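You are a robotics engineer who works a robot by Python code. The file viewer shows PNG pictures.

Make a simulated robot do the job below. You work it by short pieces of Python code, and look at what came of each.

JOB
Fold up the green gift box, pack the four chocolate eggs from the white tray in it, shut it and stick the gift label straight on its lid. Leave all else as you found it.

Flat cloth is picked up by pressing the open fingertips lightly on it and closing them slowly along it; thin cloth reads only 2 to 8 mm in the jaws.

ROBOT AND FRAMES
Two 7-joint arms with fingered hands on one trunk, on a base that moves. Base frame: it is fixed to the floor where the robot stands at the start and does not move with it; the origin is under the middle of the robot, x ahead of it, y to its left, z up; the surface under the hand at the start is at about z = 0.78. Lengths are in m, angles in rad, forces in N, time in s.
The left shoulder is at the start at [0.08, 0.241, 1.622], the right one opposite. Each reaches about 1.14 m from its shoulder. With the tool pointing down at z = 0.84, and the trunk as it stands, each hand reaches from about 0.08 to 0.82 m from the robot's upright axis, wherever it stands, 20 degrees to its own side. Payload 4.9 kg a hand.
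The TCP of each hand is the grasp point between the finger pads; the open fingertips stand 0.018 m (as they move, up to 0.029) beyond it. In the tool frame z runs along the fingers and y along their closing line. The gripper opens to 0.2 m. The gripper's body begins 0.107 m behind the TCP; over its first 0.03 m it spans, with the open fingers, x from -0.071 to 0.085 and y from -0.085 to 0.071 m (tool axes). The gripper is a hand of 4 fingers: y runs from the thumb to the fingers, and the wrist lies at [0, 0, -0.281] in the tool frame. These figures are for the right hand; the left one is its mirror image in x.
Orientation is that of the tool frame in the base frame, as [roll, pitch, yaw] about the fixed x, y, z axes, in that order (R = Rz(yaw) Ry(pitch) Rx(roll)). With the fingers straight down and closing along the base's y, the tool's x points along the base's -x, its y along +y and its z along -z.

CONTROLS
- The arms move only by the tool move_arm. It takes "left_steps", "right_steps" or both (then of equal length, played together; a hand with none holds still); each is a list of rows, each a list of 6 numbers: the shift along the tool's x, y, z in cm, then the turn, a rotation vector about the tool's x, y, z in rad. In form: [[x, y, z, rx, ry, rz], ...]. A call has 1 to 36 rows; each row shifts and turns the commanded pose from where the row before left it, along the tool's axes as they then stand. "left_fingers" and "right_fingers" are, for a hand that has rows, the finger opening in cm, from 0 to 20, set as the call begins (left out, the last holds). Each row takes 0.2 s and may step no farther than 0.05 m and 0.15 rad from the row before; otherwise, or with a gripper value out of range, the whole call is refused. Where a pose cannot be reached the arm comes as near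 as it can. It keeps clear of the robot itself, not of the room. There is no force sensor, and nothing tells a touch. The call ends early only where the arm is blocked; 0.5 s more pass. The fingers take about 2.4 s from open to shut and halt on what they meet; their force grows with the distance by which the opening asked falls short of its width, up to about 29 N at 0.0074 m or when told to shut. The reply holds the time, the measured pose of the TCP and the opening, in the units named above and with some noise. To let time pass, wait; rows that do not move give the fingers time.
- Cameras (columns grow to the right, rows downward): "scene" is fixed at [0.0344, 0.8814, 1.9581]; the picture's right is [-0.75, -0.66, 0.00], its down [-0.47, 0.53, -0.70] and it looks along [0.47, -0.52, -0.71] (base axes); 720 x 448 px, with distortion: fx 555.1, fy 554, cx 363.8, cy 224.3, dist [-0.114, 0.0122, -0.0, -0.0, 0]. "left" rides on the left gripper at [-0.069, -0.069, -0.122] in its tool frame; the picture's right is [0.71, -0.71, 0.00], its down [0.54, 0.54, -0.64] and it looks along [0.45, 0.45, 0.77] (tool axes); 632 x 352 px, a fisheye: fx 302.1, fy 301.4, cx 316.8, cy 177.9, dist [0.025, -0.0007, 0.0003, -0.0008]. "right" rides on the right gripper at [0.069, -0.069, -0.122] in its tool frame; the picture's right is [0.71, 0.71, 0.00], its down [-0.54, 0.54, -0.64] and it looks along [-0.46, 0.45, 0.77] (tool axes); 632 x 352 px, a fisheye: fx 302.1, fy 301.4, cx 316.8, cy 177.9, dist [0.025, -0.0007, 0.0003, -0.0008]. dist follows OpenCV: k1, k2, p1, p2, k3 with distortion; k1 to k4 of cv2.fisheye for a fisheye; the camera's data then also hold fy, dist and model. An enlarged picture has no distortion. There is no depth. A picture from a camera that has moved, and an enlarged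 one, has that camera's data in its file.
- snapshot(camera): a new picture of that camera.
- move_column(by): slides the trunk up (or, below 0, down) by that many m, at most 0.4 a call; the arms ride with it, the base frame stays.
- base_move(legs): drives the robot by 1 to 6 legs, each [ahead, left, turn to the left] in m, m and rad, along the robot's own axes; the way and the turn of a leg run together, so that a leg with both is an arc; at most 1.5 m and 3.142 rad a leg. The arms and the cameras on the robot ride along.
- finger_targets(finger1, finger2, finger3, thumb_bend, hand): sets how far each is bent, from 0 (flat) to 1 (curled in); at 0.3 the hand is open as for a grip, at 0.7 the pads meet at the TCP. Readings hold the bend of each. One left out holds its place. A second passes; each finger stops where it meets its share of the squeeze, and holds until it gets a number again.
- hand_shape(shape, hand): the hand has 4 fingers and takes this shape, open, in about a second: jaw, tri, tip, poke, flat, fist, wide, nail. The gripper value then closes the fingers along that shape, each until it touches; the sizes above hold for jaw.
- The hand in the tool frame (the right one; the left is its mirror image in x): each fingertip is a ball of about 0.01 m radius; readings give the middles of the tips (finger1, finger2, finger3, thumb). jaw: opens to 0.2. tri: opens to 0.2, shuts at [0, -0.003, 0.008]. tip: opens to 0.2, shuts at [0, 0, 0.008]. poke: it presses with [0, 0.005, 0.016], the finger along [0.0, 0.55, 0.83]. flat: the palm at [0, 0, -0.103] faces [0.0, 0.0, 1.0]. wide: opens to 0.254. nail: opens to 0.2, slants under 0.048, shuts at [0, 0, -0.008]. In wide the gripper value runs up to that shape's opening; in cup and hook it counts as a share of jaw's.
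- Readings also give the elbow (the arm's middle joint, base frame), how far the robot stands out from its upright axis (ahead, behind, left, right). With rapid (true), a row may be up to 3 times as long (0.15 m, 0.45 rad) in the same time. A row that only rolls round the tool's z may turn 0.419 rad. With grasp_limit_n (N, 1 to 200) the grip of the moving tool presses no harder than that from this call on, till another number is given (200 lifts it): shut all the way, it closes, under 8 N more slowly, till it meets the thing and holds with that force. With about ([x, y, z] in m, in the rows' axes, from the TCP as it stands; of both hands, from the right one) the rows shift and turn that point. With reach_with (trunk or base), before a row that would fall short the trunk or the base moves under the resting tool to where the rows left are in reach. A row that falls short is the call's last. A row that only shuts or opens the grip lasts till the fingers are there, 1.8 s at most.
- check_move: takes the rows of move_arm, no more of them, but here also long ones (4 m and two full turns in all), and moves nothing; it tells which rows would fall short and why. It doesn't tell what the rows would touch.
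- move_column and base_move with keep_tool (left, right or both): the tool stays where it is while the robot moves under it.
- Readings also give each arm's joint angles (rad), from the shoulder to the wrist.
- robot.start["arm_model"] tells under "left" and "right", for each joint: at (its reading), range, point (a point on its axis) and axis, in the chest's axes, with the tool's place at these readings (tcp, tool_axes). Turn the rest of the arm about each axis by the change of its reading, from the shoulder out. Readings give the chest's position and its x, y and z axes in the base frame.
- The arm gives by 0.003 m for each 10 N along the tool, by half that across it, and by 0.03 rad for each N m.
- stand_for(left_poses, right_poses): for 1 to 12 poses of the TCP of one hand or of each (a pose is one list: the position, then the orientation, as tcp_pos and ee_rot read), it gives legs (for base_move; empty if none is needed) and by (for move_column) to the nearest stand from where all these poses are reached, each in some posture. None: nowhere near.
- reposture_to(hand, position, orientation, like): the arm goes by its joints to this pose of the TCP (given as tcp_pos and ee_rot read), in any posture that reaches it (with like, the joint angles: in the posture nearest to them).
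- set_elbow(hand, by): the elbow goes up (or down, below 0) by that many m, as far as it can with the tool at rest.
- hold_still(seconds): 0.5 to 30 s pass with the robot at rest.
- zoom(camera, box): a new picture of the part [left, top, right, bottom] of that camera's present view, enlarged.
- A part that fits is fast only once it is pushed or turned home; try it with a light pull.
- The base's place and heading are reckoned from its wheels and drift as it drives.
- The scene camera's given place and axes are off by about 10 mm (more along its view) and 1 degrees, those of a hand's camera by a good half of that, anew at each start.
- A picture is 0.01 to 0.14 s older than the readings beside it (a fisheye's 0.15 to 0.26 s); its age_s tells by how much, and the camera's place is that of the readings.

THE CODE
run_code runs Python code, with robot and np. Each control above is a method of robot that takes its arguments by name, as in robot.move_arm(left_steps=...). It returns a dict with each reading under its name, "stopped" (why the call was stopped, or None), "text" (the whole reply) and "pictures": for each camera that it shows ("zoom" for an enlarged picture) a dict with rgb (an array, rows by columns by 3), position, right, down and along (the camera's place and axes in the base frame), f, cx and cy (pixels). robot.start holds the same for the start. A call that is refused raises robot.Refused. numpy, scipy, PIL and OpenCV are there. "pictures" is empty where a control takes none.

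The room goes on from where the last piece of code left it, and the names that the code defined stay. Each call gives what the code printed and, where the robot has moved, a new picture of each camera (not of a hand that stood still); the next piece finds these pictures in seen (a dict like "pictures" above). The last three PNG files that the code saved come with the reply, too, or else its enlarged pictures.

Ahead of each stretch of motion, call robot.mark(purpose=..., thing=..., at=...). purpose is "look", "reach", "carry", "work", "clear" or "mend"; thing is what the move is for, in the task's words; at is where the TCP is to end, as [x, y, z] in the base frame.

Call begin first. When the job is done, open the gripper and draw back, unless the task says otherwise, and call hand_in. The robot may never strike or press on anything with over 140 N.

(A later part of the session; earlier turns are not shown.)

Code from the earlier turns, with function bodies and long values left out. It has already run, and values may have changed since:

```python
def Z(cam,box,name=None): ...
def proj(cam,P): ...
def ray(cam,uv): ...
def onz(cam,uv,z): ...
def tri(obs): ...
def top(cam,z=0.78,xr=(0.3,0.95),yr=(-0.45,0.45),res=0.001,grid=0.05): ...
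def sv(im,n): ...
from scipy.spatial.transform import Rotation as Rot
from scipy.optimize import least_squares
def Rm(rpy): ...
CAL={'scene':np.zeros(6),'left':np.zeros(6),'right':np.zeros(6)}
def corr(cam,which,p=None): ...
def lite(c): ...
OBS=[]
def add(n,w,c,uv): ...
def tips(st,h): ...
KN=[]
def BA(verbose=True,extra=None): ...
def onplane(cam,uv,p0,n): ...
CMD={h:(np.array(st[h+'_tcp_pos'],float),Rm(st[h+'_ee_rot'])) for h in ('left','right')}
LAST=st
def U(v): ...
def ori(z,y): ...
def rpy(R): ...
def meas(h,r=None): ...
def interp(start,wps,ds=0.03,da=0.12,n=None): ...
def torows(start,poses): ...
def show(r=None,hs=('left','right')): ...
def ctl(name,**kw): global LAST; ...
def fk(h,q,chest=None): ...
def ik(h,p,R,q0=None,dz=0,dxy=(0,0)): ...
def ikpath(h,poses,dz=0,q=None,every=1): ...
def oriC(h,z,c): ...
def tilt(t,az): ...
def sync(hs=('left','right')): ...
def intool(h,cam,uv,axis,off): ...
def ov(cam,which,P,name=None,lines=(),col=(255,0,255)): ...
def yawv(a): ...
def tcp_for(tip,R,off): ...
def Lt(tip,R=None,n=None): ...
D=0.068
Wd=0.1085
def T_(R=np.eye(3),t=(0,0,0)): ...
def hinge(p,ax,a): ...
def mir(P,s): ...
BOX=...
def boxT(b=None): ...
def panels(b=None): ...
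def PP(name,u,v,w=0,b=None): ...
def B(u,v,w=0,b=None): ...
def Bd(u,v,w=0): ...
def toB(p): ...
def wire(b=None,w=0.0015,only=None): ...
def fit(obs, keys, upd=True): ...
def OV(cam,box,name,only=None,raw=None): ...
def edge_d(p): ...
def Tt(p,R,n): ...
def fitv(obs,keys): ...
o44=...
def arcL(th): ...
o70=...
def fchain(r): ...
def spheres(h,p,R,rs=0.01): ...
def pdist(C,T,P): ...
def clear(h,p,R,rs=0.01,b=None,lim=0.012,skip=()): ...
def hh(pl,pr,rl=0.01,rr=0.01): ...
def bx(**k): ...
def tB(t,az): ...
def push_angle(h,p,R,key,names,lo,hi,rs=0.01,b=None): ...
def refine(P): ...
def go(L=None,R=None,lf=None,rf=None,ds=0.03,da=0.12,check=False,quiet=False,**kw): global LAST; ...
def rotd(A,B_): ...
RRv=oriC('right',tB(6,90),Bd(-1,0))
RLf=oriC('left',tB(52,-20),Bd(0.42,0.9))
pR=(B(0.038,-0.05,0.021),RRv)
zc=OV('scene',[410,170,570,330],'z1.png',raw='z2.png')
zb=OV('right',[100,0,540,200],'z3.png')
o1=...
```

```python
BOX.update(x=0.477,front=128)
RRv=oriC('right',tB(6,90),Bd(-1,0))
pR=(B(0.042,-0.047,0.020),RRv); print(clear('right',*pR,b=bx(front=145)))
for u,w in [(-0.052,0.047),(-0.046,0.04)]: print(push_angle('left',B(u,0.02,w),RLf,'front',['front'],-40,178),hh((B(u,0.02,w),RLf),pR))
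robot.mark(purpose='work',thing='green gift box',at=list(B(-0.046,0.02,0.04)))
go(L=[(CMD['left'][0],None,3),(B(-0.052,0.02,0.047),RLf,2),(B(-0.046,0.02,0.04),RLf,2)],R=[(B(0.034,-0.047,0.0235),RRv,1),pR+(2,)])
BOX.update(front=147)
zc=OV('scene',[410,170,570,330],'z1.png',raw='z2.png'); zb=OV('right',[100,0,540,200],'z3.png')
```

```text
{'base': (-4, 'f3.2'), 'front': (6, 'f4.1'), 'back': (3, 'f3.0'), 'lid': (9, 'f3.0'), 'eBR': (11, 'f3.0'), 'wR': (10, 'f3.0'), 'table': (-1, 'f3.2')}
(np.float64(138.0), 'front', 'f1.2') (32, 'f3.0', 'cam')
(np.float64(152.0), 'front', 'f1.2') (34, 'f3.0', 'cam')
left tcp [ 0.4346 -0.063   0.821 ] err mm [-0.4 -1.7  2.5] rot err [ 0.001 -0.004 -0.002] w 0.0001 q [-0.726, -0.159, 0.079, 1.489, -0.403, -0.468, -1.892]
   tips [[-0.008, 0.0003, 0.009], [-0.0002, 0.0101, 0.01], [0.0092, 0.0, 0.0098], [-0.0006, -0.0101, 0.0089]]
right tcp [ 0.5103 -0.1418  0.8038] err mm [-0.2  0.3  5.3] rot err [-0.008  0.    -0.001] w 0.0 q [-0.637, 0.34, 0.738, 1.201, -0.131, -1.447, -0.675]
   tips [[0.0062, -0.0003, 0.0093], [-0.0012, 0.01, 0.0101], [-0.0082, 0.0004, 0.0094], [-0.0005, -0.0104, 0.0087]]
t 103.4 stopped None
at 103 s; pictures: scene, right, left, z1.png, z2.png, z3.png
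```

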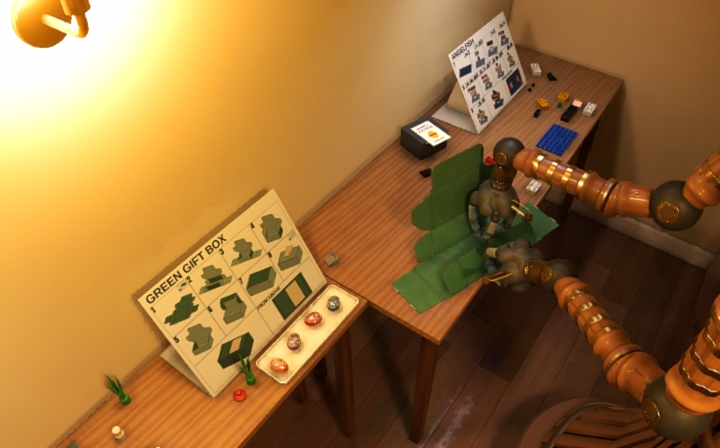

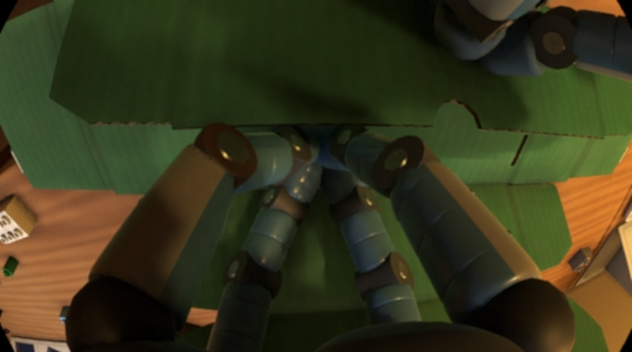

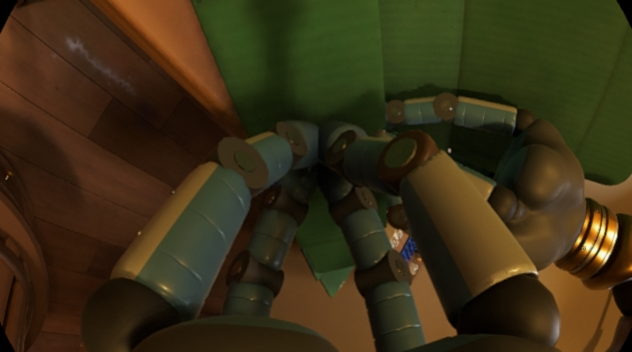

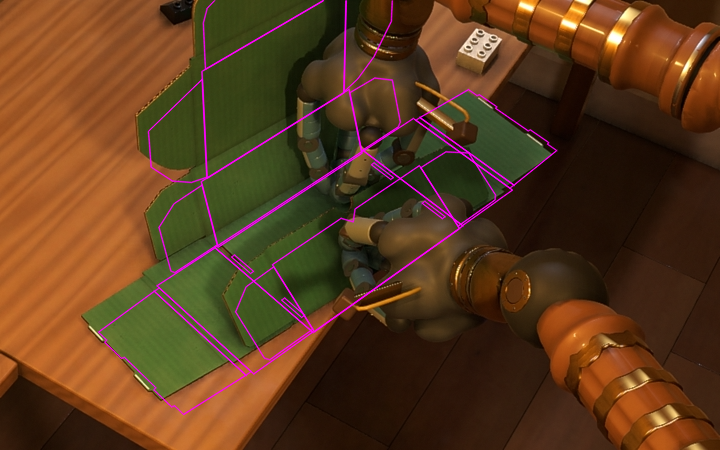

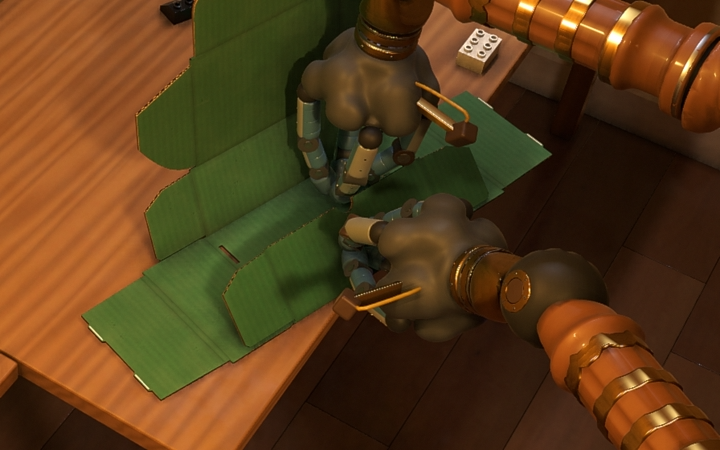

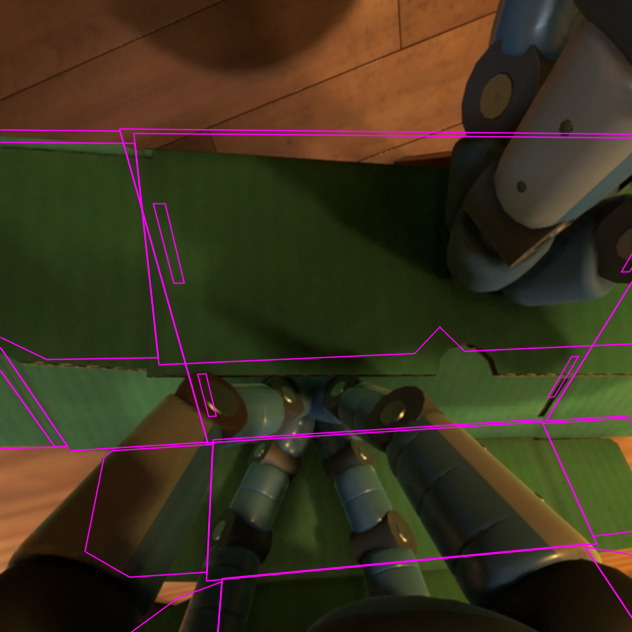

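```python
BOX.update(x=0.488,y=-0.086,yaw=-12,front=138)
o2=[('scene',zc,(82,316),'bL',(.06,.269)),('scene',zc,(161,399),'bL',(-.06,.269)),('scene',zc,(229,255),'base',(.035,.1019)),('scene',zc,(551,153),'bR',(-.06,-.269)),('scene',zc,(468,91),'bR',(.06,-.269)),('scene',zc,(224,292),'eFL',(-.126,.167,0)),('scene',zc,(145,212),'eBL',(.126,.167,0)),('scene',zc,(137,116),'wL',(.243,.167,0)),('scene',zc,(466,147),'eFR',(-.126,-.167,0)),('right',zb,(549,405),'base',(.035,.1019))]
fit(o2,['x','y','yaw','front','back','lid'])
def Hori(h,t=62,lean=0): 
    return ori(tB(t,(-90 if h=='left' else 90)+lean),Bd(1,0))
for dz,dx in [(-0.17,0.09),(-0.2,0.12)]:
    print(ik('left',B(0,0.14,0.042),Hori('left'),dz=dz,dxy=(dx,0)))
    print(ik('right',B(0,-0.14,0.042),Hori('right'),dz=dz,dxy=(dx,0)))
```

```text
{'x': 0.4908, 'y': -0.0889, 'yaw': -12.3274, 'front': 138.2657, 'back': 65.2293, 'lid': 15.8553} res mm [-0.8 -1.5 -0.8 -0.9 -0.1 -2.1  1.2 -1.6 -0.8 -3.  -1.6  5.5  0.1  0.9 -0.7  1.   1.9  1.6 -1.2 -1.5]
(array([-1.8475    , -0.43778131,  1.51840472,  1.60836568, -1.70515924,  1.33218006, -2.98197   ]), np.float64(0.021295908768413047), np.float64(0.1708131546444557), array([0.11797235, 0.41117792, 1.00589395]))
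(array([-0.39212719, -0.0405562 ,  0.89579359,  1.66307261,  1.11311161, -1.85765944, -0.07439039]), np.float64(6.801954188232359e-06), np.float64(3.536249852845879e-05), array([ 0.04525775, -0.26676315,  0.96469487]))
(array([-1.8475    , -0.44763025,  1.52897823,  1.64934556, -1.66126084,  1.41470299, -2.98197   ]), np.float64(0.010317683145293782), np.float64(0.08585599273820729), array([0.14919231, 0.41538944, 0.9779489 ]))
(array([-0.32654831, -0.123351  ,  0.81088308,  1.79423004,  1.19132785, -1.86116023,  0.00693738]), np.float64(6.640529917708361e-06), np.float64(3.230276749962067e-05), array([ 0.04006915, -0.27677684,  0.93518292]))
at 103 s; pictures: none, as the robot has not moved
```

```python
for dz,dx in [(-0.17,0.09)]:
    print(ik('left',B(0,0.14,0.042),Hori('left'),q0=[0.2,0,-0.6,1.6,-1.1,-1.4,0],dz=dz,dxy=(dx,0)))
robot.mark(purpose='work',thing='green gift box',at=list(meas('left')[0]))
r=ctl('base_move',legs=[[0.09,0,0]],keep_tool='both'); print(r['stopped'],r['robot x, y, heading'])
r=ctl('move_column',by=-0.17,keep_tool='both'); show()
Rmid=oriC('left',tB(50,-45),[0,0,1])
Lp=[(B(-0.075,0.025,0.065),RLf,2),(B(-0.125,0.05,0.10),RLf,3),(B(-0.10,0.19,0.12),Rmid,9),(B(0.0,0.24,0.075),Hori('left'),8)]
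ikpath('left',interp(CMD['left'],Lp),every=3)
```

```text
(array([ 0.21005225,  0.21596845, -0.15148756,  1.37780176,  1.10199645, -1.82390555, -0.11064732]), np.float64(1.7283553775766571e-06), np.float64(5.631540825679091e-05), array([0.16080465, 0.26404017, 0.9840829 ]))
None [-0.0917, 0.0017, -0.001]
left tcp [ 0.4362 -0.0621  0.8208] err mm [ 1.2 -0.8  2.3] rot err [ 0.001 -0.001 -0.001] w 0.0001 q [-0.754, -0.29, 0.024, 1.82, -0.393, -0.686, -1.897]
   tips [[-0.01, 0.0004, 0.0085], [-0.0002, 0.0101, 0.01], [0.0092, 0.0, 0.0098], [0.0004, -0.009, 0.0089]]
right tcp [ 0.5115 -0.141   0.8046] err mm [1.  1.1 6.1] rot err [-0.002 -0.003 -0.001] w 0.0 q [-0.754, 0.187, 0.719, 1.592, -0.024, -1.705, -0.578]
   tips [[0.0063, 0.0004, 0.0086], [-0.0012, 0.01, 0.0101], [-0.0082, 0.0004, 0.0094], [-0.0003, -0.0104, 0.0078]]
t 106.9 stopped None
left [ 0.429 -0.055  0.831] q [-0.76 -0.31  0.03  1.85 -0.38 -0.7  -1.91] err 0.000 0.000 elbow [-0.08  0.31  1.05]
left [ 0.394 -0.025  0.867] q [-0.76 -0.42  0.03  2.02 -0.36 -0.76 -1.93] err 0.000 0.000 elbow [-0.12  0.34  1.07]
left [0.391 0.016 0.883] q [-1.04 -0.55  0.3   2.08 -0.19 -0.63 -2.33] err 0.000 0.000 elbow [-0.1   0.42  1.09]
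left [0.41 0.06 0.89] q [-1.56 -0.81  0.63  2.06 -0.03 -0.46 -2.67] err 0.000 0.000 elbow [0.01 0.54 1.16]
left [0.428 0.104 0.896] q [-1.85 -1.1   0.71  2.02  0.03 -0.29 -2.98] err 0.002 0.022 elbow [0.12 0.6  1.26]
left [0.434 0.118 0.898] q [-1.85 -1.13  0.69  2.   -0.16 -0.23 -2.98] err 0.005 0.103 elbow [0.12 0.61 1.27]
left [0.447 0.122 0.893] q [-1.85 -1.13  0.71  1.9  -0.3  -0.02 -2.98] err 0.009 0.113 elbow [0.12 0.61 1.27]
left [0.461 0.125 0.887] q [-1.85 -1.06  0.86  1.8  -1.29  0.3  -2.14] err 0.000 0.000 elbow [0.12 0.6  1.25]
left [0.501 0.135 0.87 ] q [-1.85 -0.66  1.38  1.42 -1.36  1.09 -2.85] err 0.000 0.000 elbow [0.1  0.49 1.13]
left [0.515 0.139 0.865] q [-1.85 -0.51  1.57  1.39 -1.54  1.27 -2.98] err 0.011 0.077 elbow [0.09 0.44 1.1 ]
left [0.529 0.142 0.859] q [-1.85 -0.53  1.55  1.45 -1.61  1.26 -2.98] err 0.025 0.203 elbow [0.09 0.45 1.11]
left [0.542 0.146 0.853] q [-1.85 -0.57  1.52  1.5  -1.67  1.23 -2.98] err 0.039 0.339 elbow [0.09 0.46 1.11]
at 107 s; pictures: scene
```

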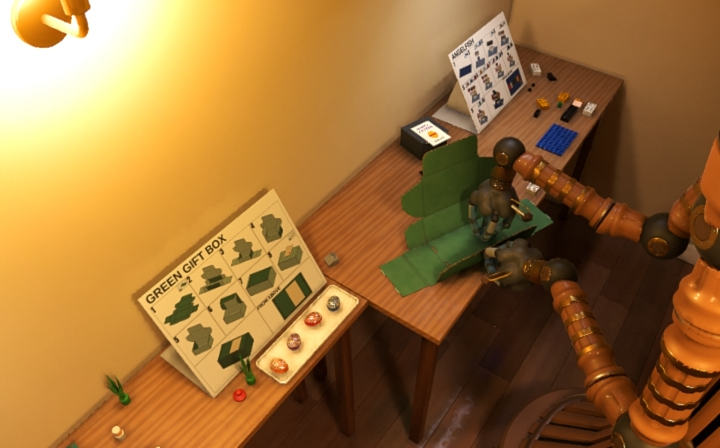

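```python
Rm1=oriC('left',tilt(35,-45),[-0.9,0.3,0]); Rm2=ori(tilt(45,-95),[1,0,0])
Lp=[((0.42,-0.055,0.845),RLf,2),((0.375,-0.03,0.885),RLf,3),((0.39,0.08,0.92),Rm1,9),((0.46,0.17,0.90),Rm2,10)]
ikpath('left',interp(CMD['left'],Lp),every=4)
robot.mark(purpose='clear',thing='green gift box',at=[0.46,0.17,0.90])
go(L=Lp)
zc=Z('scene',[370,130,570,320],'z1.png'); zb=Z('right',[0,0,632,352],'z2.png'); za=Z('left',[0,0,632,352],'z3.png')
```

```text
left [ 0.428 -0.058  0.832] q [-0.76 -0.3   0.02  1.85 -0.39 -0.71 -1.9 ] err 0.000 0.000 elbow [-0.08  0.31  1.05]
left [ 0.375 -0.03   0.885] q [-0.76 -0.44 -0.01  2.08 -0.4  -0.8  -1.9 ] err 0.000 0.000 elbow [-0.12  0.35  1.07]
left [0.382 0.019 0.901] q [-0.52 -0.41 -0.03  2.19 -0.1  -1.07 -1.43] err 0.000 0.000 elbow [-0.14  0.31  1.07]
left [0.388 0.068 0.916] q [-0.28 -0.36  0.02  2.24  0.26 -1.33 -0.94] err 0.000 0.000 elbow [-0.13  0.28  1.06]
left [0.411 0.107 0.914] q [-0.13 -0.19  0.11  2.12  0.49 -1.63 -0.59] err 0.000 0.000 elbow [-0.06  0.25  1.05]
left [0.439 0.143 0.906] q [-0.04 -0.    0.19  1.88  0.66 -1.87 -0.28] err 0.000 0.000 elbow [0.03 0.25 1.05]
left [0.46 0.17 0.9 ] q [ 0.02  0.12  0.26  1.66  0.77 -1.98 -0.05] err 0.000 0.000 elbow [0.08 0.25 1.05]
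left tcp [0.4604 0.1684 0.901 ] err mm [ 0.4 -1.6  1. ] rot err [-0.003 -0.004 -0.001] w 0.0001 q [0.033, 0.108, 0.244, 1.681, 0.778, -1.976, -0.049]
   tips [[-0.01, 0.0004, 0.0085], [-0.0002, 0.0101, 0.01], [0.0092, 0.0, 0.0098], [0.0004, -0.009, 0.0089]]
t 114.6 stopped None
at 115 s; pictures: scene, left, z1.png, z2.png, z3.png
```

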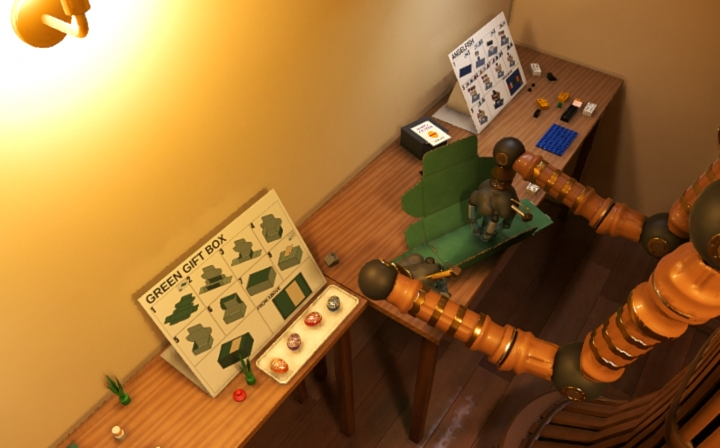

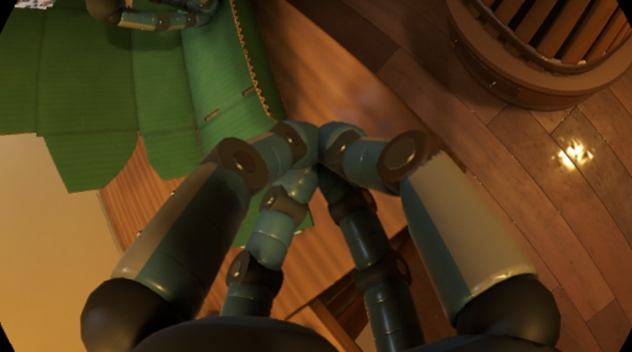

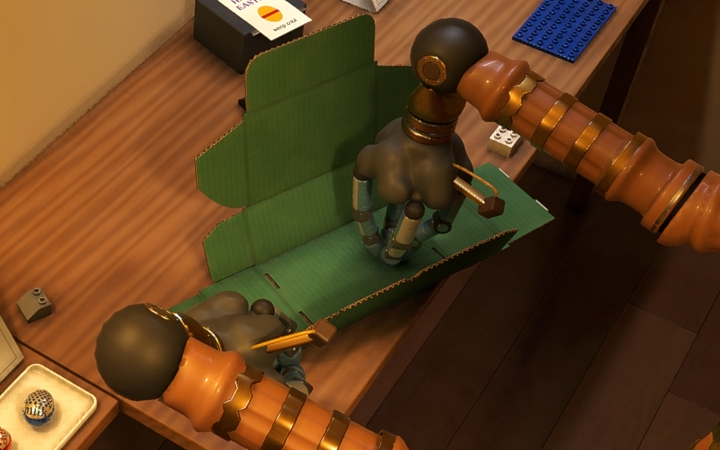

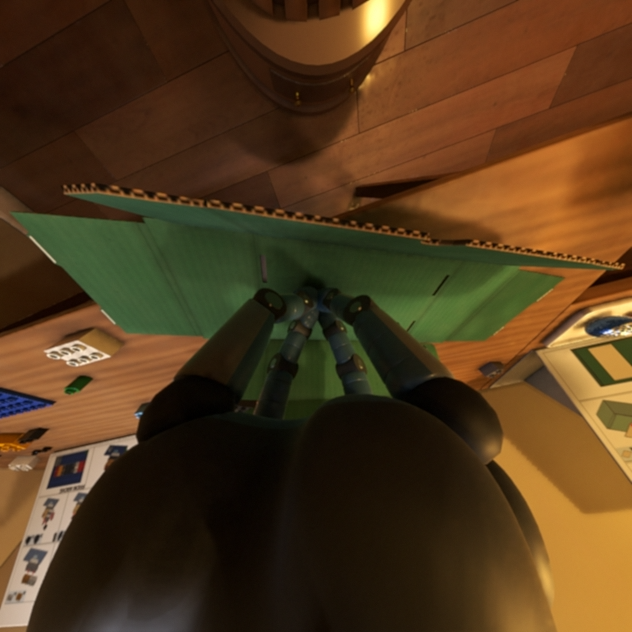

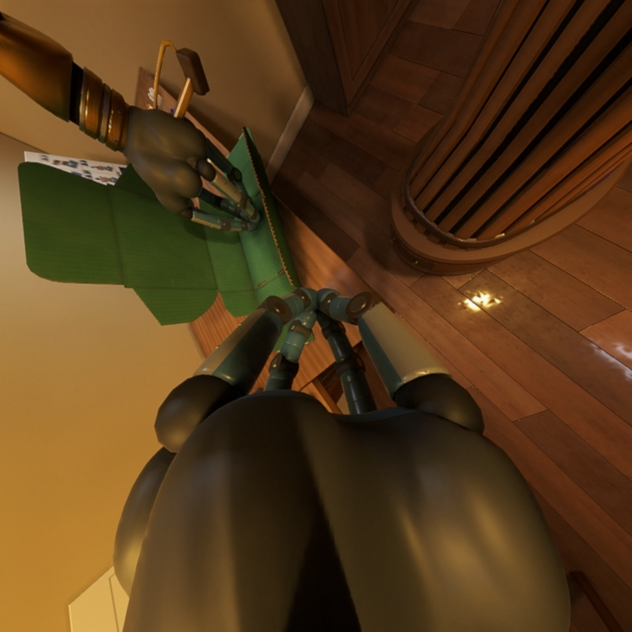

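```python
BOX.update(x=0.50,y=-0.09,yaw=-22,front=85)
o3=[('scene',zc,(554,216),'bR',(-.06,-.269)),('scene',zc,(489,163),'bR',(.06,-.269)),('scene',zc,(272,281),'base',(.035,.1019)),('scene',zc,(518,232),'eFR',(-.126,-.167,0)),('scene',zc,(203,239),'eBL',(.126,.167,0)),('scene',zc,(195,158),'wL',(.243,.167,0)),('scene',zc,(246,112),'tuck',(.275,.093,0)),
('right',zb,(64,189),'eFR',(-.126,-.167,0)),('right',zb,(624,267),'eFL',(-.126,.167,0)),('right',zb,(264,269),'base',(-.035,-.1019)),('right',zb,(440,285),'base',(-.035,.1019)),('right',zb,(562,278),'bL',(-.06,.269)),('right',zb,(12,213),'bR',(-.06,-.269)),('right',zb,(208,205),'front',(-.1435,-.1052,0)),('left',za,(163,325),'wL',(.243,.167)),('left',za,(122,285),'tuck',(.275,.093))]
fit(o3,['x','y','yaw','front','back','lid'])
ov(zc,'scene',[],'z1.png',wire()); ov(zb,'right',[],'z2.png',wire()); zl=OV('left',[0,0,340,260],'z3.png')
```

```text
{'x': 0.5261, 'y': -0.0972, 'yaw': -17.4202, 'front': 70.197, 'back': 66.255, 'lid': 8.6066} res mm [  4.6   3.8   5.   -0.1   2.6   2.9   4.2   2.    2.9   7.6  -1.4   2.8  -1.3   2.3   6.7  -3.4 -24.6  -8.1   2.2   1.1   3.3  -0.4  10.1  -3.8   1.6   2.3
   3.4  -6.9  -2.5  -0.9   7.5  -2.6]
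at 115 s; pictures: z1.png, z2.png, z3.png
```

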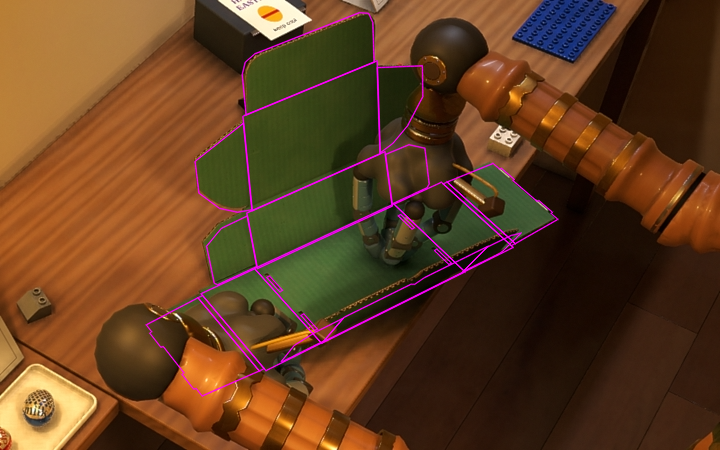

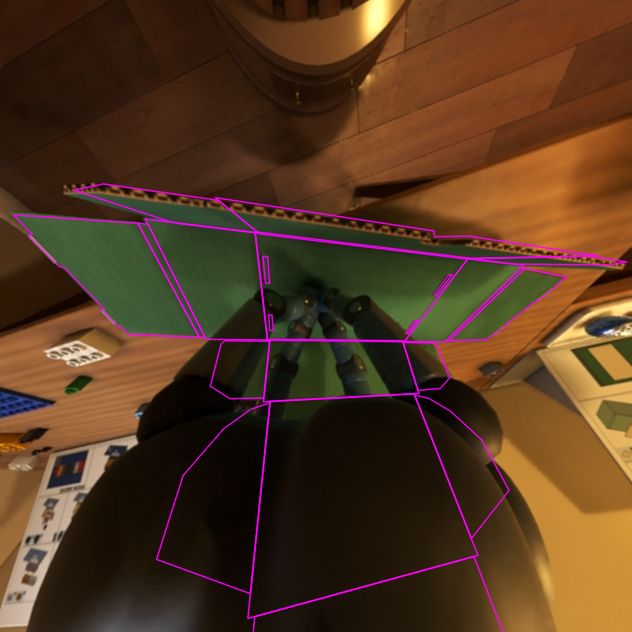

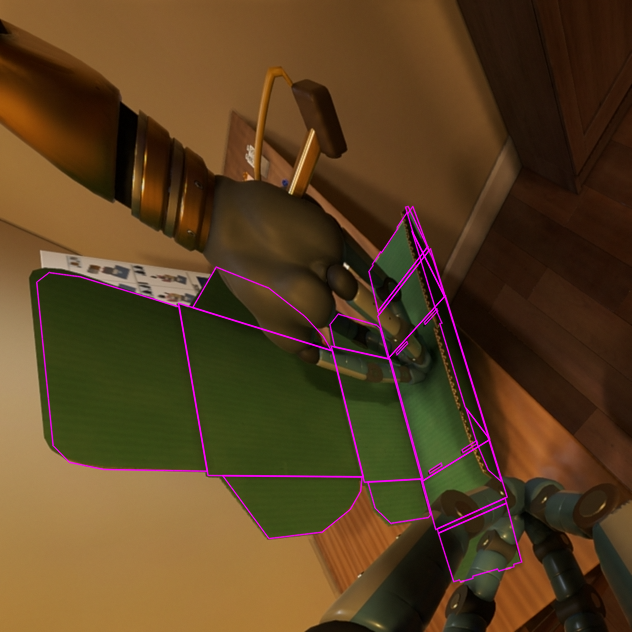

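```python
q1=Z('right',[0,0,260,200],'z1.png'); q2=Z('right',[380,20,632,240],'z2.png'); q3=Z('left',[120,0,300,200],'z3.png')
```

```text
at 115 s; pictures: z1.png, z2.png, z3.png
```

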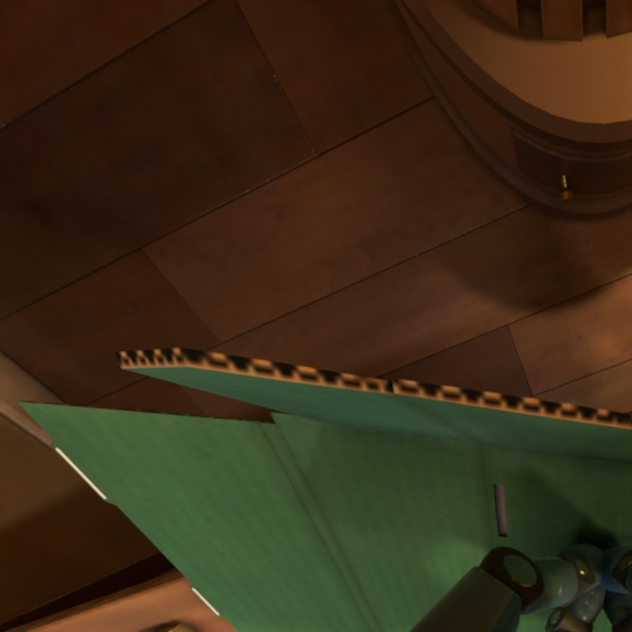

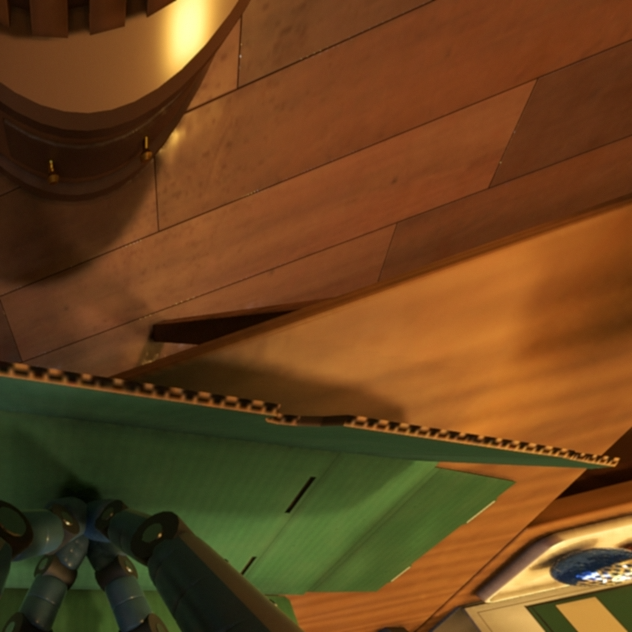

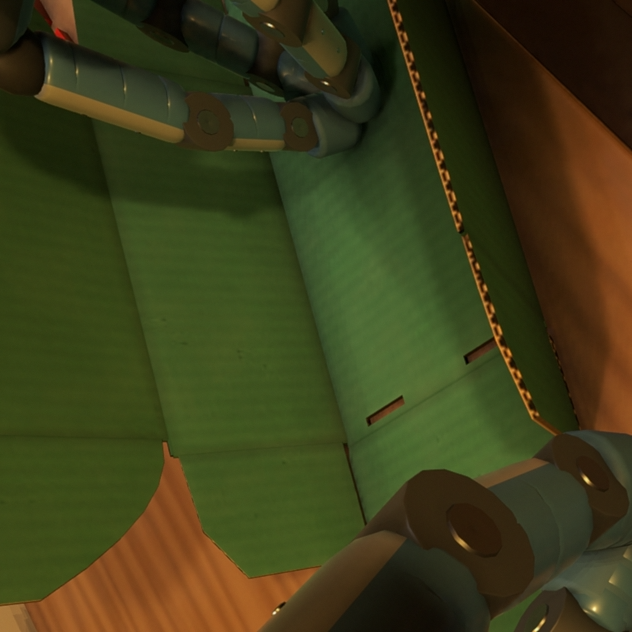

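```python
q4=Z('scene',[470,170,565,260],'z1.png'); q5=Z('scene',[395,170,490,280],'z2.png')
```

```text
at 115 s; pictures: z1.png, z2.png
```

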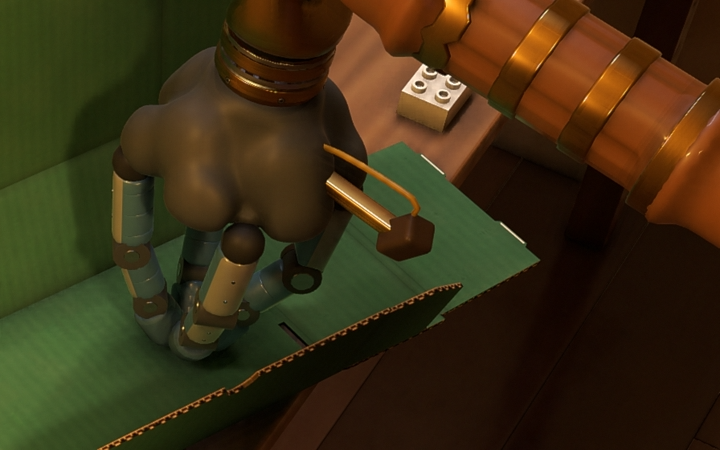

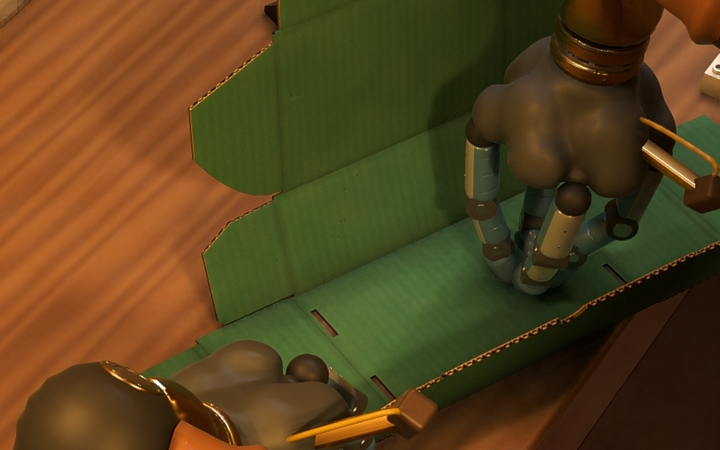

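```python
o3=[('right',q1,(19,402),'bR',(-.06,-.269)),('right',q1,(270,413),'sR',(-.0675,-.187)),('right',q1,(501,510),'base',(-.035,-.1019)),('right',q1,(120,359),'eFR',(-.126,-.167,0)),('right',q1,(391,386),'front',(-.1435,-.1052,0)),
('right',q2,(300,495),'base',(-.035,.1019)),('right',q2,(515,481),'bL',(-.06,.269)),('right',q2,(378,592),'bL',(.06,.269)),('right',q2,(619,462),'eFL',(-.126,.167,0)),
('left',q3,(385,410),'base',(.035,.1019)),('left',q3,(165,442),'lid',(.1465,.0975)),('left',q3,(249,577),'eBL',(.126,.167)),('left',q3,(463,234),'front',(-.1435,.1052,0)),('left',zl,(268,539),'wL',(.243,.167)),
('scene',q4,(541,260),'bR',(-.06,-.269)),('scene',q4,(401,142),'bR',(.06,-.269)),('scene',q4,(462,285),'eFR',(-.126,-.167,0)),
('scene',q5,(325,323),'base',(.035,.1019)),('scene',q5,(204,252),'eBL',(.126,.167,0)),('scene',q5,(190,106),'wL',(.243,.167,0)),('scene',q5,(198,342),'sL',(.0675,.187))]
MP={'LIb':('bL',(.06,.269)),'LIf':('bL',(-.06,.269)),'LSb':('sL',(.0675,.187)),'LSf':('sL',(-.0675,.187)),'sLb':('base',(.035,.1019)),'sLf':('base',(-.035,.1019)),'eLf':('eFL',(-.126,.167)),'sRb':('base',(.035,-.1019)),'sRf':('base',(-.035,-.1019)),'wL1':('wL',(.243,.167)),'wL2':('wL',(.2,.167)),'wR1':('wR',(.243,-.167)),'wR2':('wR',(.2,-.167)),'wR0':('lid',(.1465,-.0975)),'tL':('tuck',(.275,.093))}
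o0=[(w,c_,uv)+MP[n] for n,w,c_,uv in OBS if n in MP]
ST=[(o0,dict(x=.5467,y=-.0965,yaw=-3.3),dict(front=0,back=0,lid=0),0),(o44[:-1],dict(x=.45,y=-.096,yaw=4,back=46,lid=1),dict(front=0),1),(o70[:-1],dict(x=.45,y=-.096,yaw=4,back=66,lid=14),dict(front=0),1),
(o1,dict(x=.478,y=-.089,yaw=-9.7,front=130,back=65,lid=15),{},2),(o2,dict(x=.49,y=-.089,yaw=-12,front=138,back=65,lid=15),{},2),(o3,dict(x=.526,y=-.097,yaw=-17.4,front=74,back=65,lid=14),{},3)]
def gfit(ST,nst=4):
    ks=['scene','left','right']; x0=np.concatenate([CAL[k] for k in ks]+[np.zeros(3*nst)]+[list(s[1].values()) for s in ST])
    def f(x,det=False):
        C={k:x[6*j:6*j+6] for j,k in enumerate(ks)}; dr=x[18:18+3*nst].reshape(-1,3); i=18+3*nst; r=[]; info=[]
        for ob,fr,fx,stn in ST:
            b=dict(BOX); b.update(fx); b.update(dict(zip(fr,x[i:i+len(fr)]))); i+=len(fr); pn=panels(b); rr=[]
            for w,c_,uv,n,q in ob:
                q=list(q)+[0.0015]*(3-len(q)); P=(pn[n][0]@np.array(q+[1]))[:3]
                if w=='scene': d_=dr[stn]; P=P+[d_[0]-d_[2]*(P[1]+0.1),d_[1]+d_[2]*(P[0]-0.5),0]
                cc=corr(c_,w,C[w]); dv=P-cc['position']; ra=ray(cc,uv); e=np.cross(ra,dv); rr+=[e@cc['right']/0.001,e@cc['down']/0.001,e@cc['along']/0.001]
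            r+=rr; info.append(({k:round(b[k],4) for k in fr},np.round(np.linalg.norm(np.reshape(rr,(-1,3)),axis=1),1)))
        for Pk,w,c_,uv,s in KN:
            cc=corr(c_,w,C[w]); r+=list((proj(cc,Pk)-uv)/c_['f']*np.linalg.norm(Pk-cc['position'])/s)
        r+=list(C['scene']/np.array([.01,.01,.02,.017,.017,.017]))
        for k in ks[1:]: r+=list(C[k]/np.array([.004,.004,.006,.008,.008,.008]))
        r+=list(dr[0]/1e-4)+list((dr[1:]/np.array([.004,.004,.005])).ravel())
        return (C,dr,info) if det else np.array(r)
    s=least_squares(f,x0,x_scale='jac',loss='soft_l1',f_scale=1.5); return f(s.x,True)
C_,dr,info=gfit(ST)
for k in C_: print(k,np.round(C_[k],4))
print(np.round(dr,4))
for i in info: print(i)
```

```text
scene [-0.0094  0.0096  0.0063 -0.0027 -0.0085 -0.0036]
left [-0.0005 -0.0032 -0.0039 -0.0071 -0.0009  0.008 ]
right [-0.0022  0.0015  0.0015  0.0039 -0.0016 -0.0036]
[[ 0.     -0.      0.    ]
 [ 0.0002 -0.0013 -0.005 ]
 [-0.0008 -0.0008  0.0001]
 [ 0.0023 -0.0018  0.0028]]
({'x': np.float64(0.5467), 'y': np.float64(-0.097), 'yaw': np.float64(-3.3059)}, array([0.9, 1.4, 0.5, 0.7, 0.8, 1.4, 0.8, 1.9, 0.7, 0.5, 0.8, 0.2, 0.2, 0.6, 0.2, 0.2, 0.5, 0.5, 0.2, 0.5, 0.8, 1. , 1.5, 0.6, 0.9, 1.1, 1.2, 1.2, 3.3, 0.6,
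       2.1, 1.4, 0.3, 1.1, 0.6, 0.3, 0.6, 1. , 0.5, 0.9, 0.7, 1.2, 1.3, 1.7, 0.2, 0.5]))
({'x': np.float64(0.4499), 'y': np.float64(-0.0974), 'yaw': np.float64(4.2796), 'back': np.float64(45.9011), 'lid': np.float64(1.6946)}, array([0.5, 1.3, 2.8, 0.9, 1.7, 2. , 0.6, 0.8, 2.8, 2.9, 1.8, 2.1, 2. , 0.5]))
({'x': np.float64(0.4491), 'y': np.float64(-0.0967), 'yaw': np.float64(4.3732), 'back': np.float64(64.375), 'lid': np.float64(16.3704)}, array([0.8, 1. , 5.6, 2.2, 1.1, 1.4, 6.5, 0.8, 0.4, 1.3, 1.4, 1.7]))
({'x': np.float64(0.4791), 'y': np.float64(-0.0887), 'yaw': np.float64(-9.6499), 'front': np.float64(130.567), 'back': np.float64(63.8653), 'lid': np.float64(16.5763)}, array([2.8, 1. , 1. , 1.1, 2.7, 3.1, 0.8, 1.1, 2.6, 1.3]))
({'x': np.float64(0.491), 'y': np.float64(-0.0886), 'yaw': np.float64(-12.2212), 'front': np.float64(138.4624), 'back': np.float64(64.073), 'lid': np.float64(17.4168)}, array([1.6, 1.3, 1.9, 0.3, 2.3, 5. , 0.4, 0.2, 2.7, 1.5]))
({'x': np.float64(0.5269), 'y': np.float64(-0.0986), 'yaw': np.float64(-17.5956), 'front': np.float64(73.2492), 'back': np.float64(62.3399), 'lid': np.float64(17.0759)}, array([0.7, 0.3, 1. , 1.1, 1.5, 0.8, 1.4, 1.4, 6. , 1.1, 1.2, 1.4, 0.6, 1.5, 0.3, 1.6, 0.3, 0.6, 1.3, 2.1, 2.1]))
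at 115 s; pictures: none, as the robot has not moved
```

```python
for k in C_: CAL[k]=C_[k].copy()
SOFF=dr[3].copy()
_corr0=corr
def corr(cam,which,p=None):
    c_=_corr0(cam,which,p)
    if which=='scene' and p is None:
        Rz=Rot.from_euler('z',-SOFF[2]).as_matrix(); o=np.array([0.5,-0.1,0])
        c_['position']=Rz@(c_['position']-[SOFF[0],SOFF[1],0]-o)+o
        for k in ('right','down','along'): c_[k]=Rz@c_[k]
    return c_
BOX.update({k:float(v) for k,v in info[-1][0].items()})
def Hrs(h,r): return [0.01,r,0.01,r]
def Hp(h,v,w=0.042,u=0.004,t=62): s=1 if h=='left' else -1; return (B(u,s*v,w),Hori(h,t))
for h in ('left','right'):
    print(h,'open',clear(h,*Hp(h,0.145),rs=Hrs(h,0.118)))
    print(h,'snug',clear(h,*Hp(h,0.145),rs=Hrs(h,0.085),b=bx(front=87,back=87)))
    e=dict(eFL=90,eFR=90,eBL=90,eBR=90); print(h,'90',clear(h,*Hp(h,0.122),rs=Hrs(h,0.052),b=bx(front=73,back=65,**e)))
    e=dict(eFL=135,eFR=135,eBL=135,eBR=135); print(h,'135',clear(h,*Hp(h,0.09),rs=Hrs(h,0.052),b=bx(front=62,back=55,**e)))
    e=dict(eFL=72,eFR=72,eBL=72,eBR=72); print(h,'H',clear(h,*Hp(h,0.085,w=0.045,u=0,t=66),rs=Hrs(h,0.08),b=bx(front=90,back=90,**e)))
    print(ik(h,*Hp(h,0.145),q0=None))
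```

```text
left open {'eBL': (1, 'f2.1'), 'eFL': (3, 'f4.1'), 'sL': (8, 'f3.1'), 'aL': (7, 'f3.1'), 'bL': (4, 'f3.0'), 'table': (7, 'f3.0')}
left snug {'eBL': (3, 'f2.1'), 'eFL': (-4, 'f4.1'), 'sL': (8, 'f3.1'), 'aL': (7, 'f3.1'), 'bL': (4, 'f3.0'), 'table': (7, 'f3.0')}
left 90 {'eBL': (-3, 'f2.2'), 'eFL': (-3, 'f4.2'), 'sL': (4, 'f3.0'), 'aL': (4, 'f3.0'), 'bL': (5, 'f3.0'), 'table': (7, 'f3.0')}
left 135 {'base': (12, 'f3.1'), 'eBL': (-7, 'f2.2'), 'eFL': (-4, 'f4.2'), 'sL': (4, 'f3.0'), 'table': (7, 'f3.0')}
left H {'base': (12, 'f3.1'), 'front': (-1, 'f4.1'), 'back': (-1, 'f2.1'), 'eBL': (-4, 'f3.1'), 'eFL': (-4, 'f3.1'), 'sL': (2, 'f3.0'), 'table': (5, 'f3.0')}
(array([-0.01256735,  0.65944106,  0.21040617,  0.47890992,  0.81524235, -1.68194486, -0.57493271]), np.float64(2.8565762209618014e-05), np.float64(0.00019320321245086335), array([0.29412728, 0.24773245, 1.1648824 ]))
right open {'eBR': (1, 'f2.1'), 'eFR': (3, 'f4.1'), 'sR': (8, 'f3.1'), 'aR': (7, 'f3.1'), 'bR': (4, 'f3.0'), 'table': (7, 'f3.0')}
right snug {'eBR': (3, 'f2.1'), 'eFR': (-4, 'f4.1'), 'sR': (8, 'f3.1'), 'aR': (7, 'f3.1'), 'bR': (4, 'f3.0'), 'table': (7, 'f3.0')}
right 90 {'eBR': (-3, 'f2.2'), 'eFR': (-3, 'f4.2'), 'sR': (4, 'f3.0'), 'aR': (4, 'f3.0'), 'bR': (5, 'f3.0'), 'table': (7, 'f3.0')}
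right 135 {'base': (12, 'f3.1'), 'eBR': (-7, 'f2.2'), 'eFR': (-4, 'f4.2'), 'sR': (4, 'f3.0'), 'table': (7, 'f3.0')}
right H {'base': (12, 'f3.1'), 'front': (-1, 'f4.1'), 'back': (-1, 'f2.1'), 'eBR': (-4, 'f3.1'), 'eFR': (-4, 'f3.1'), 'sR': (2, 'f3.0'), 'table': (5, 'f3.0')}
(array([-0.53687093,  0.24232062,  1.31978913,  1.33124953,  0.75426021, -1.85557994, -0.36557037]), np.float64(3.164942356618806e-06), np.float64(2.8388146121686233e-05), array([ 0.10880607, -0.21333251,  1.06252357]))
at 115 s; pictures: none, as the robot has not moved
```

```python
def Hp(h,v,w=0.045,u=0.004,t=60): s=1 if h=='left' else -1; return (B(u,s*v,w),Hori(h,t))
robot.mark(purpose='reach',thing='green gift box',at=list(Hp('right',0.21)[0]))
go(R=[(B(0.0,-0.05,0.06),None,2),(B(-0.005,-0.13,0.12),oriC('right',tB(22,90),Bd(-1,0)),4),(B(-0.005,-0.22,0.11),ori(tB(42,90),Bd(1,-0.2)),5)],quiet=True)
ctl('finger_targets',finger2=0.12,thumb_bend=0.12,hand='right')
ctl('finger_targets',finger2=0.12,thumb_bend=0.12,hand='left')
go(L=[Hp('left',0.215,0.06)+(9,)],R=[Hp('right',0.215,0.06)+(9,)])
zc=OV('scene',[370,130,590,320],'z1.png'); zb=OV('right',[100,0,540,300],'z2.png'); za=OV('left',[100,0,540,300],'z3.png')
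```

```text
left tcp [0.5977 0.1056 0.8411] err mm [2.  0.5 2.6] rot err [-0.006  0.003  0.003] w 0.131 q [0.093, 0.695, 0.178, 0.499, 0.777, -1.765, -0.585]
   tips [[-0.0051, 0.0003, 0.0081], [-0.0008, 0.1353, -0.0069], [0.006, 0.0, 0.0077], [-0.0001, -0.144, -0.0121]]
right tcp [ 0.4662 -0.3054  0.8444] err mm [ 0.5 -0.6  5.9] rot err [-0.    -0.007  0.001] w 0.1305 q [-0.344, 0.216, 1.196, 1.415, 0.759, -1.972, -0.354]
   tips [[0.0061, 0.001, 0.0078], [0.0002, 0.136, -0.0075], [-0.0073, -0.0007, 0.0077], [-0.0002, -0.1438, -0.0122]]
t 124.0 stopped None
at 124 s; pictures: scene, right, left, z1.png, z2.png, z3.png
```

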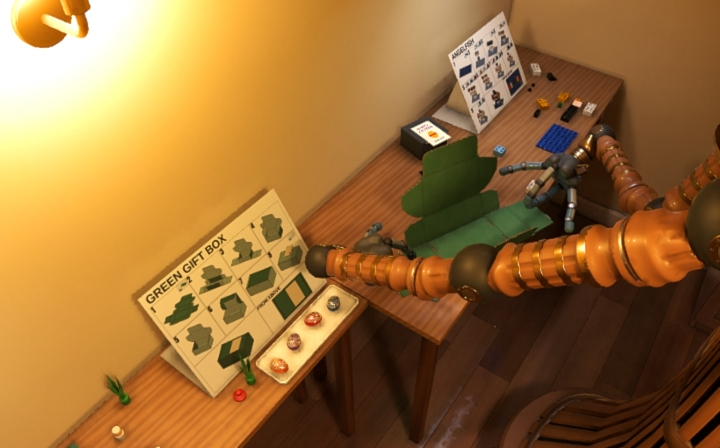

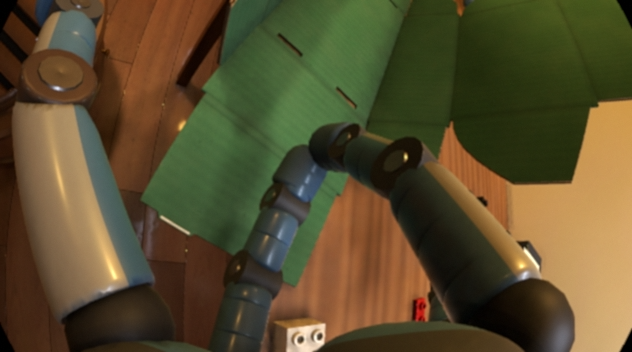

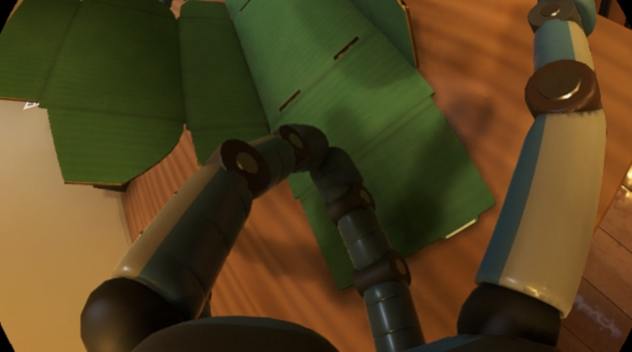

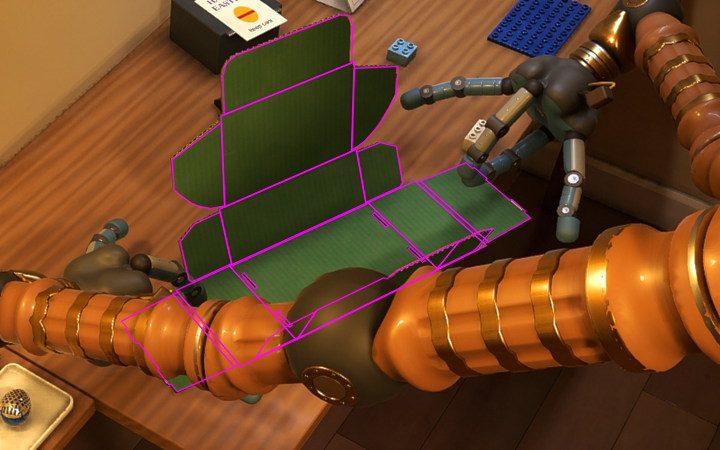

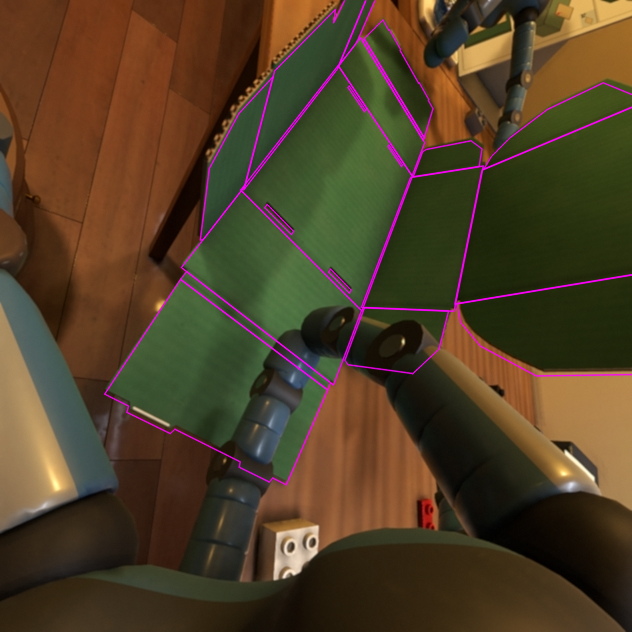

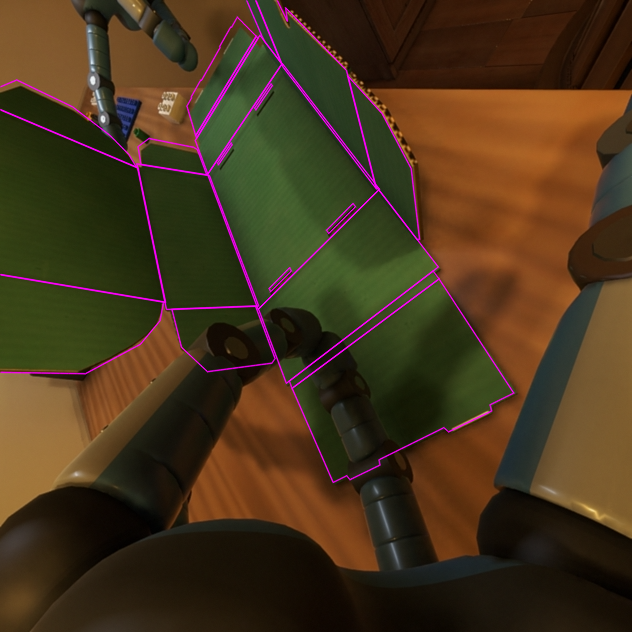

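```python
print(LAST['left_bend'],LAST['right_bend'])
sync()
robot.mark(purpose='reach',thing='green gift box',at=list(Hp('right',0.143)[0]))
go(L=[Hp('left',0.143)+(4,)],R=[Hp('right',0.143)+(4,)],quiet=True)
robot.mark(purpose='work',thing='green gift box',at=list(Hp('right',0.143)[0]))
ctl('finger_targets',finger2=0.38,thumb_bend=0.38,hand='right')
ctl('finger_targets',finger2=0.38,thumb_bend=0.38,hand='left')
ctl('hold_still',seconds=0.5); show(); print(LAST['left_bend'],LAST['right_bend'])
zb=OV('right',[100,0,540,300],'z2.png'); za=OV('left',[100,0,540,300],'z3.png')
```

```text
[0.71, 0.12, 0.71, 0.17] [0.71, 0.12, 0.71, 0.13]
left tcp [0.5724 0.0361 0.8234] err mm [-1.5 -0.4 -0.1] rot err [ 0.008 -0.003 -0.003] w 0.076 q [-0.04, 0.565, 0.197, 0.696, 0.826, -1.73, -0.485]
   tips [[-0.0051, 0.0003, 0.0081], [0.0001, 0.0907, 0.0081], [0.006, 0.0, 0.0077], [0.0001, -0.0904, 0.0085]]
right tcp [ 0.4863 -0.2356  0.8241] err mm [-1.2  0.5  0.6] rot err [-0.005  0.    -0.002] w 0.0807 q [-0.541, 0.143, 1.18, 1.414, 0.866, -1.784, -0.255]
   tips [[0.0061, 0.001, 0.0078], [0.0011, 0.0868, 0.0112], [-0.0073, -0.0007, 0.0077], [-0.0002, -0.0949, 0.0091]]
t 129.3 stopped None
[0.71, 0.38, 0.71, 0.4] [0.71, 0.39, 0.71, 0.39]
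at 130 s; pictures: scene, right, left, z2.png, z3.png
```

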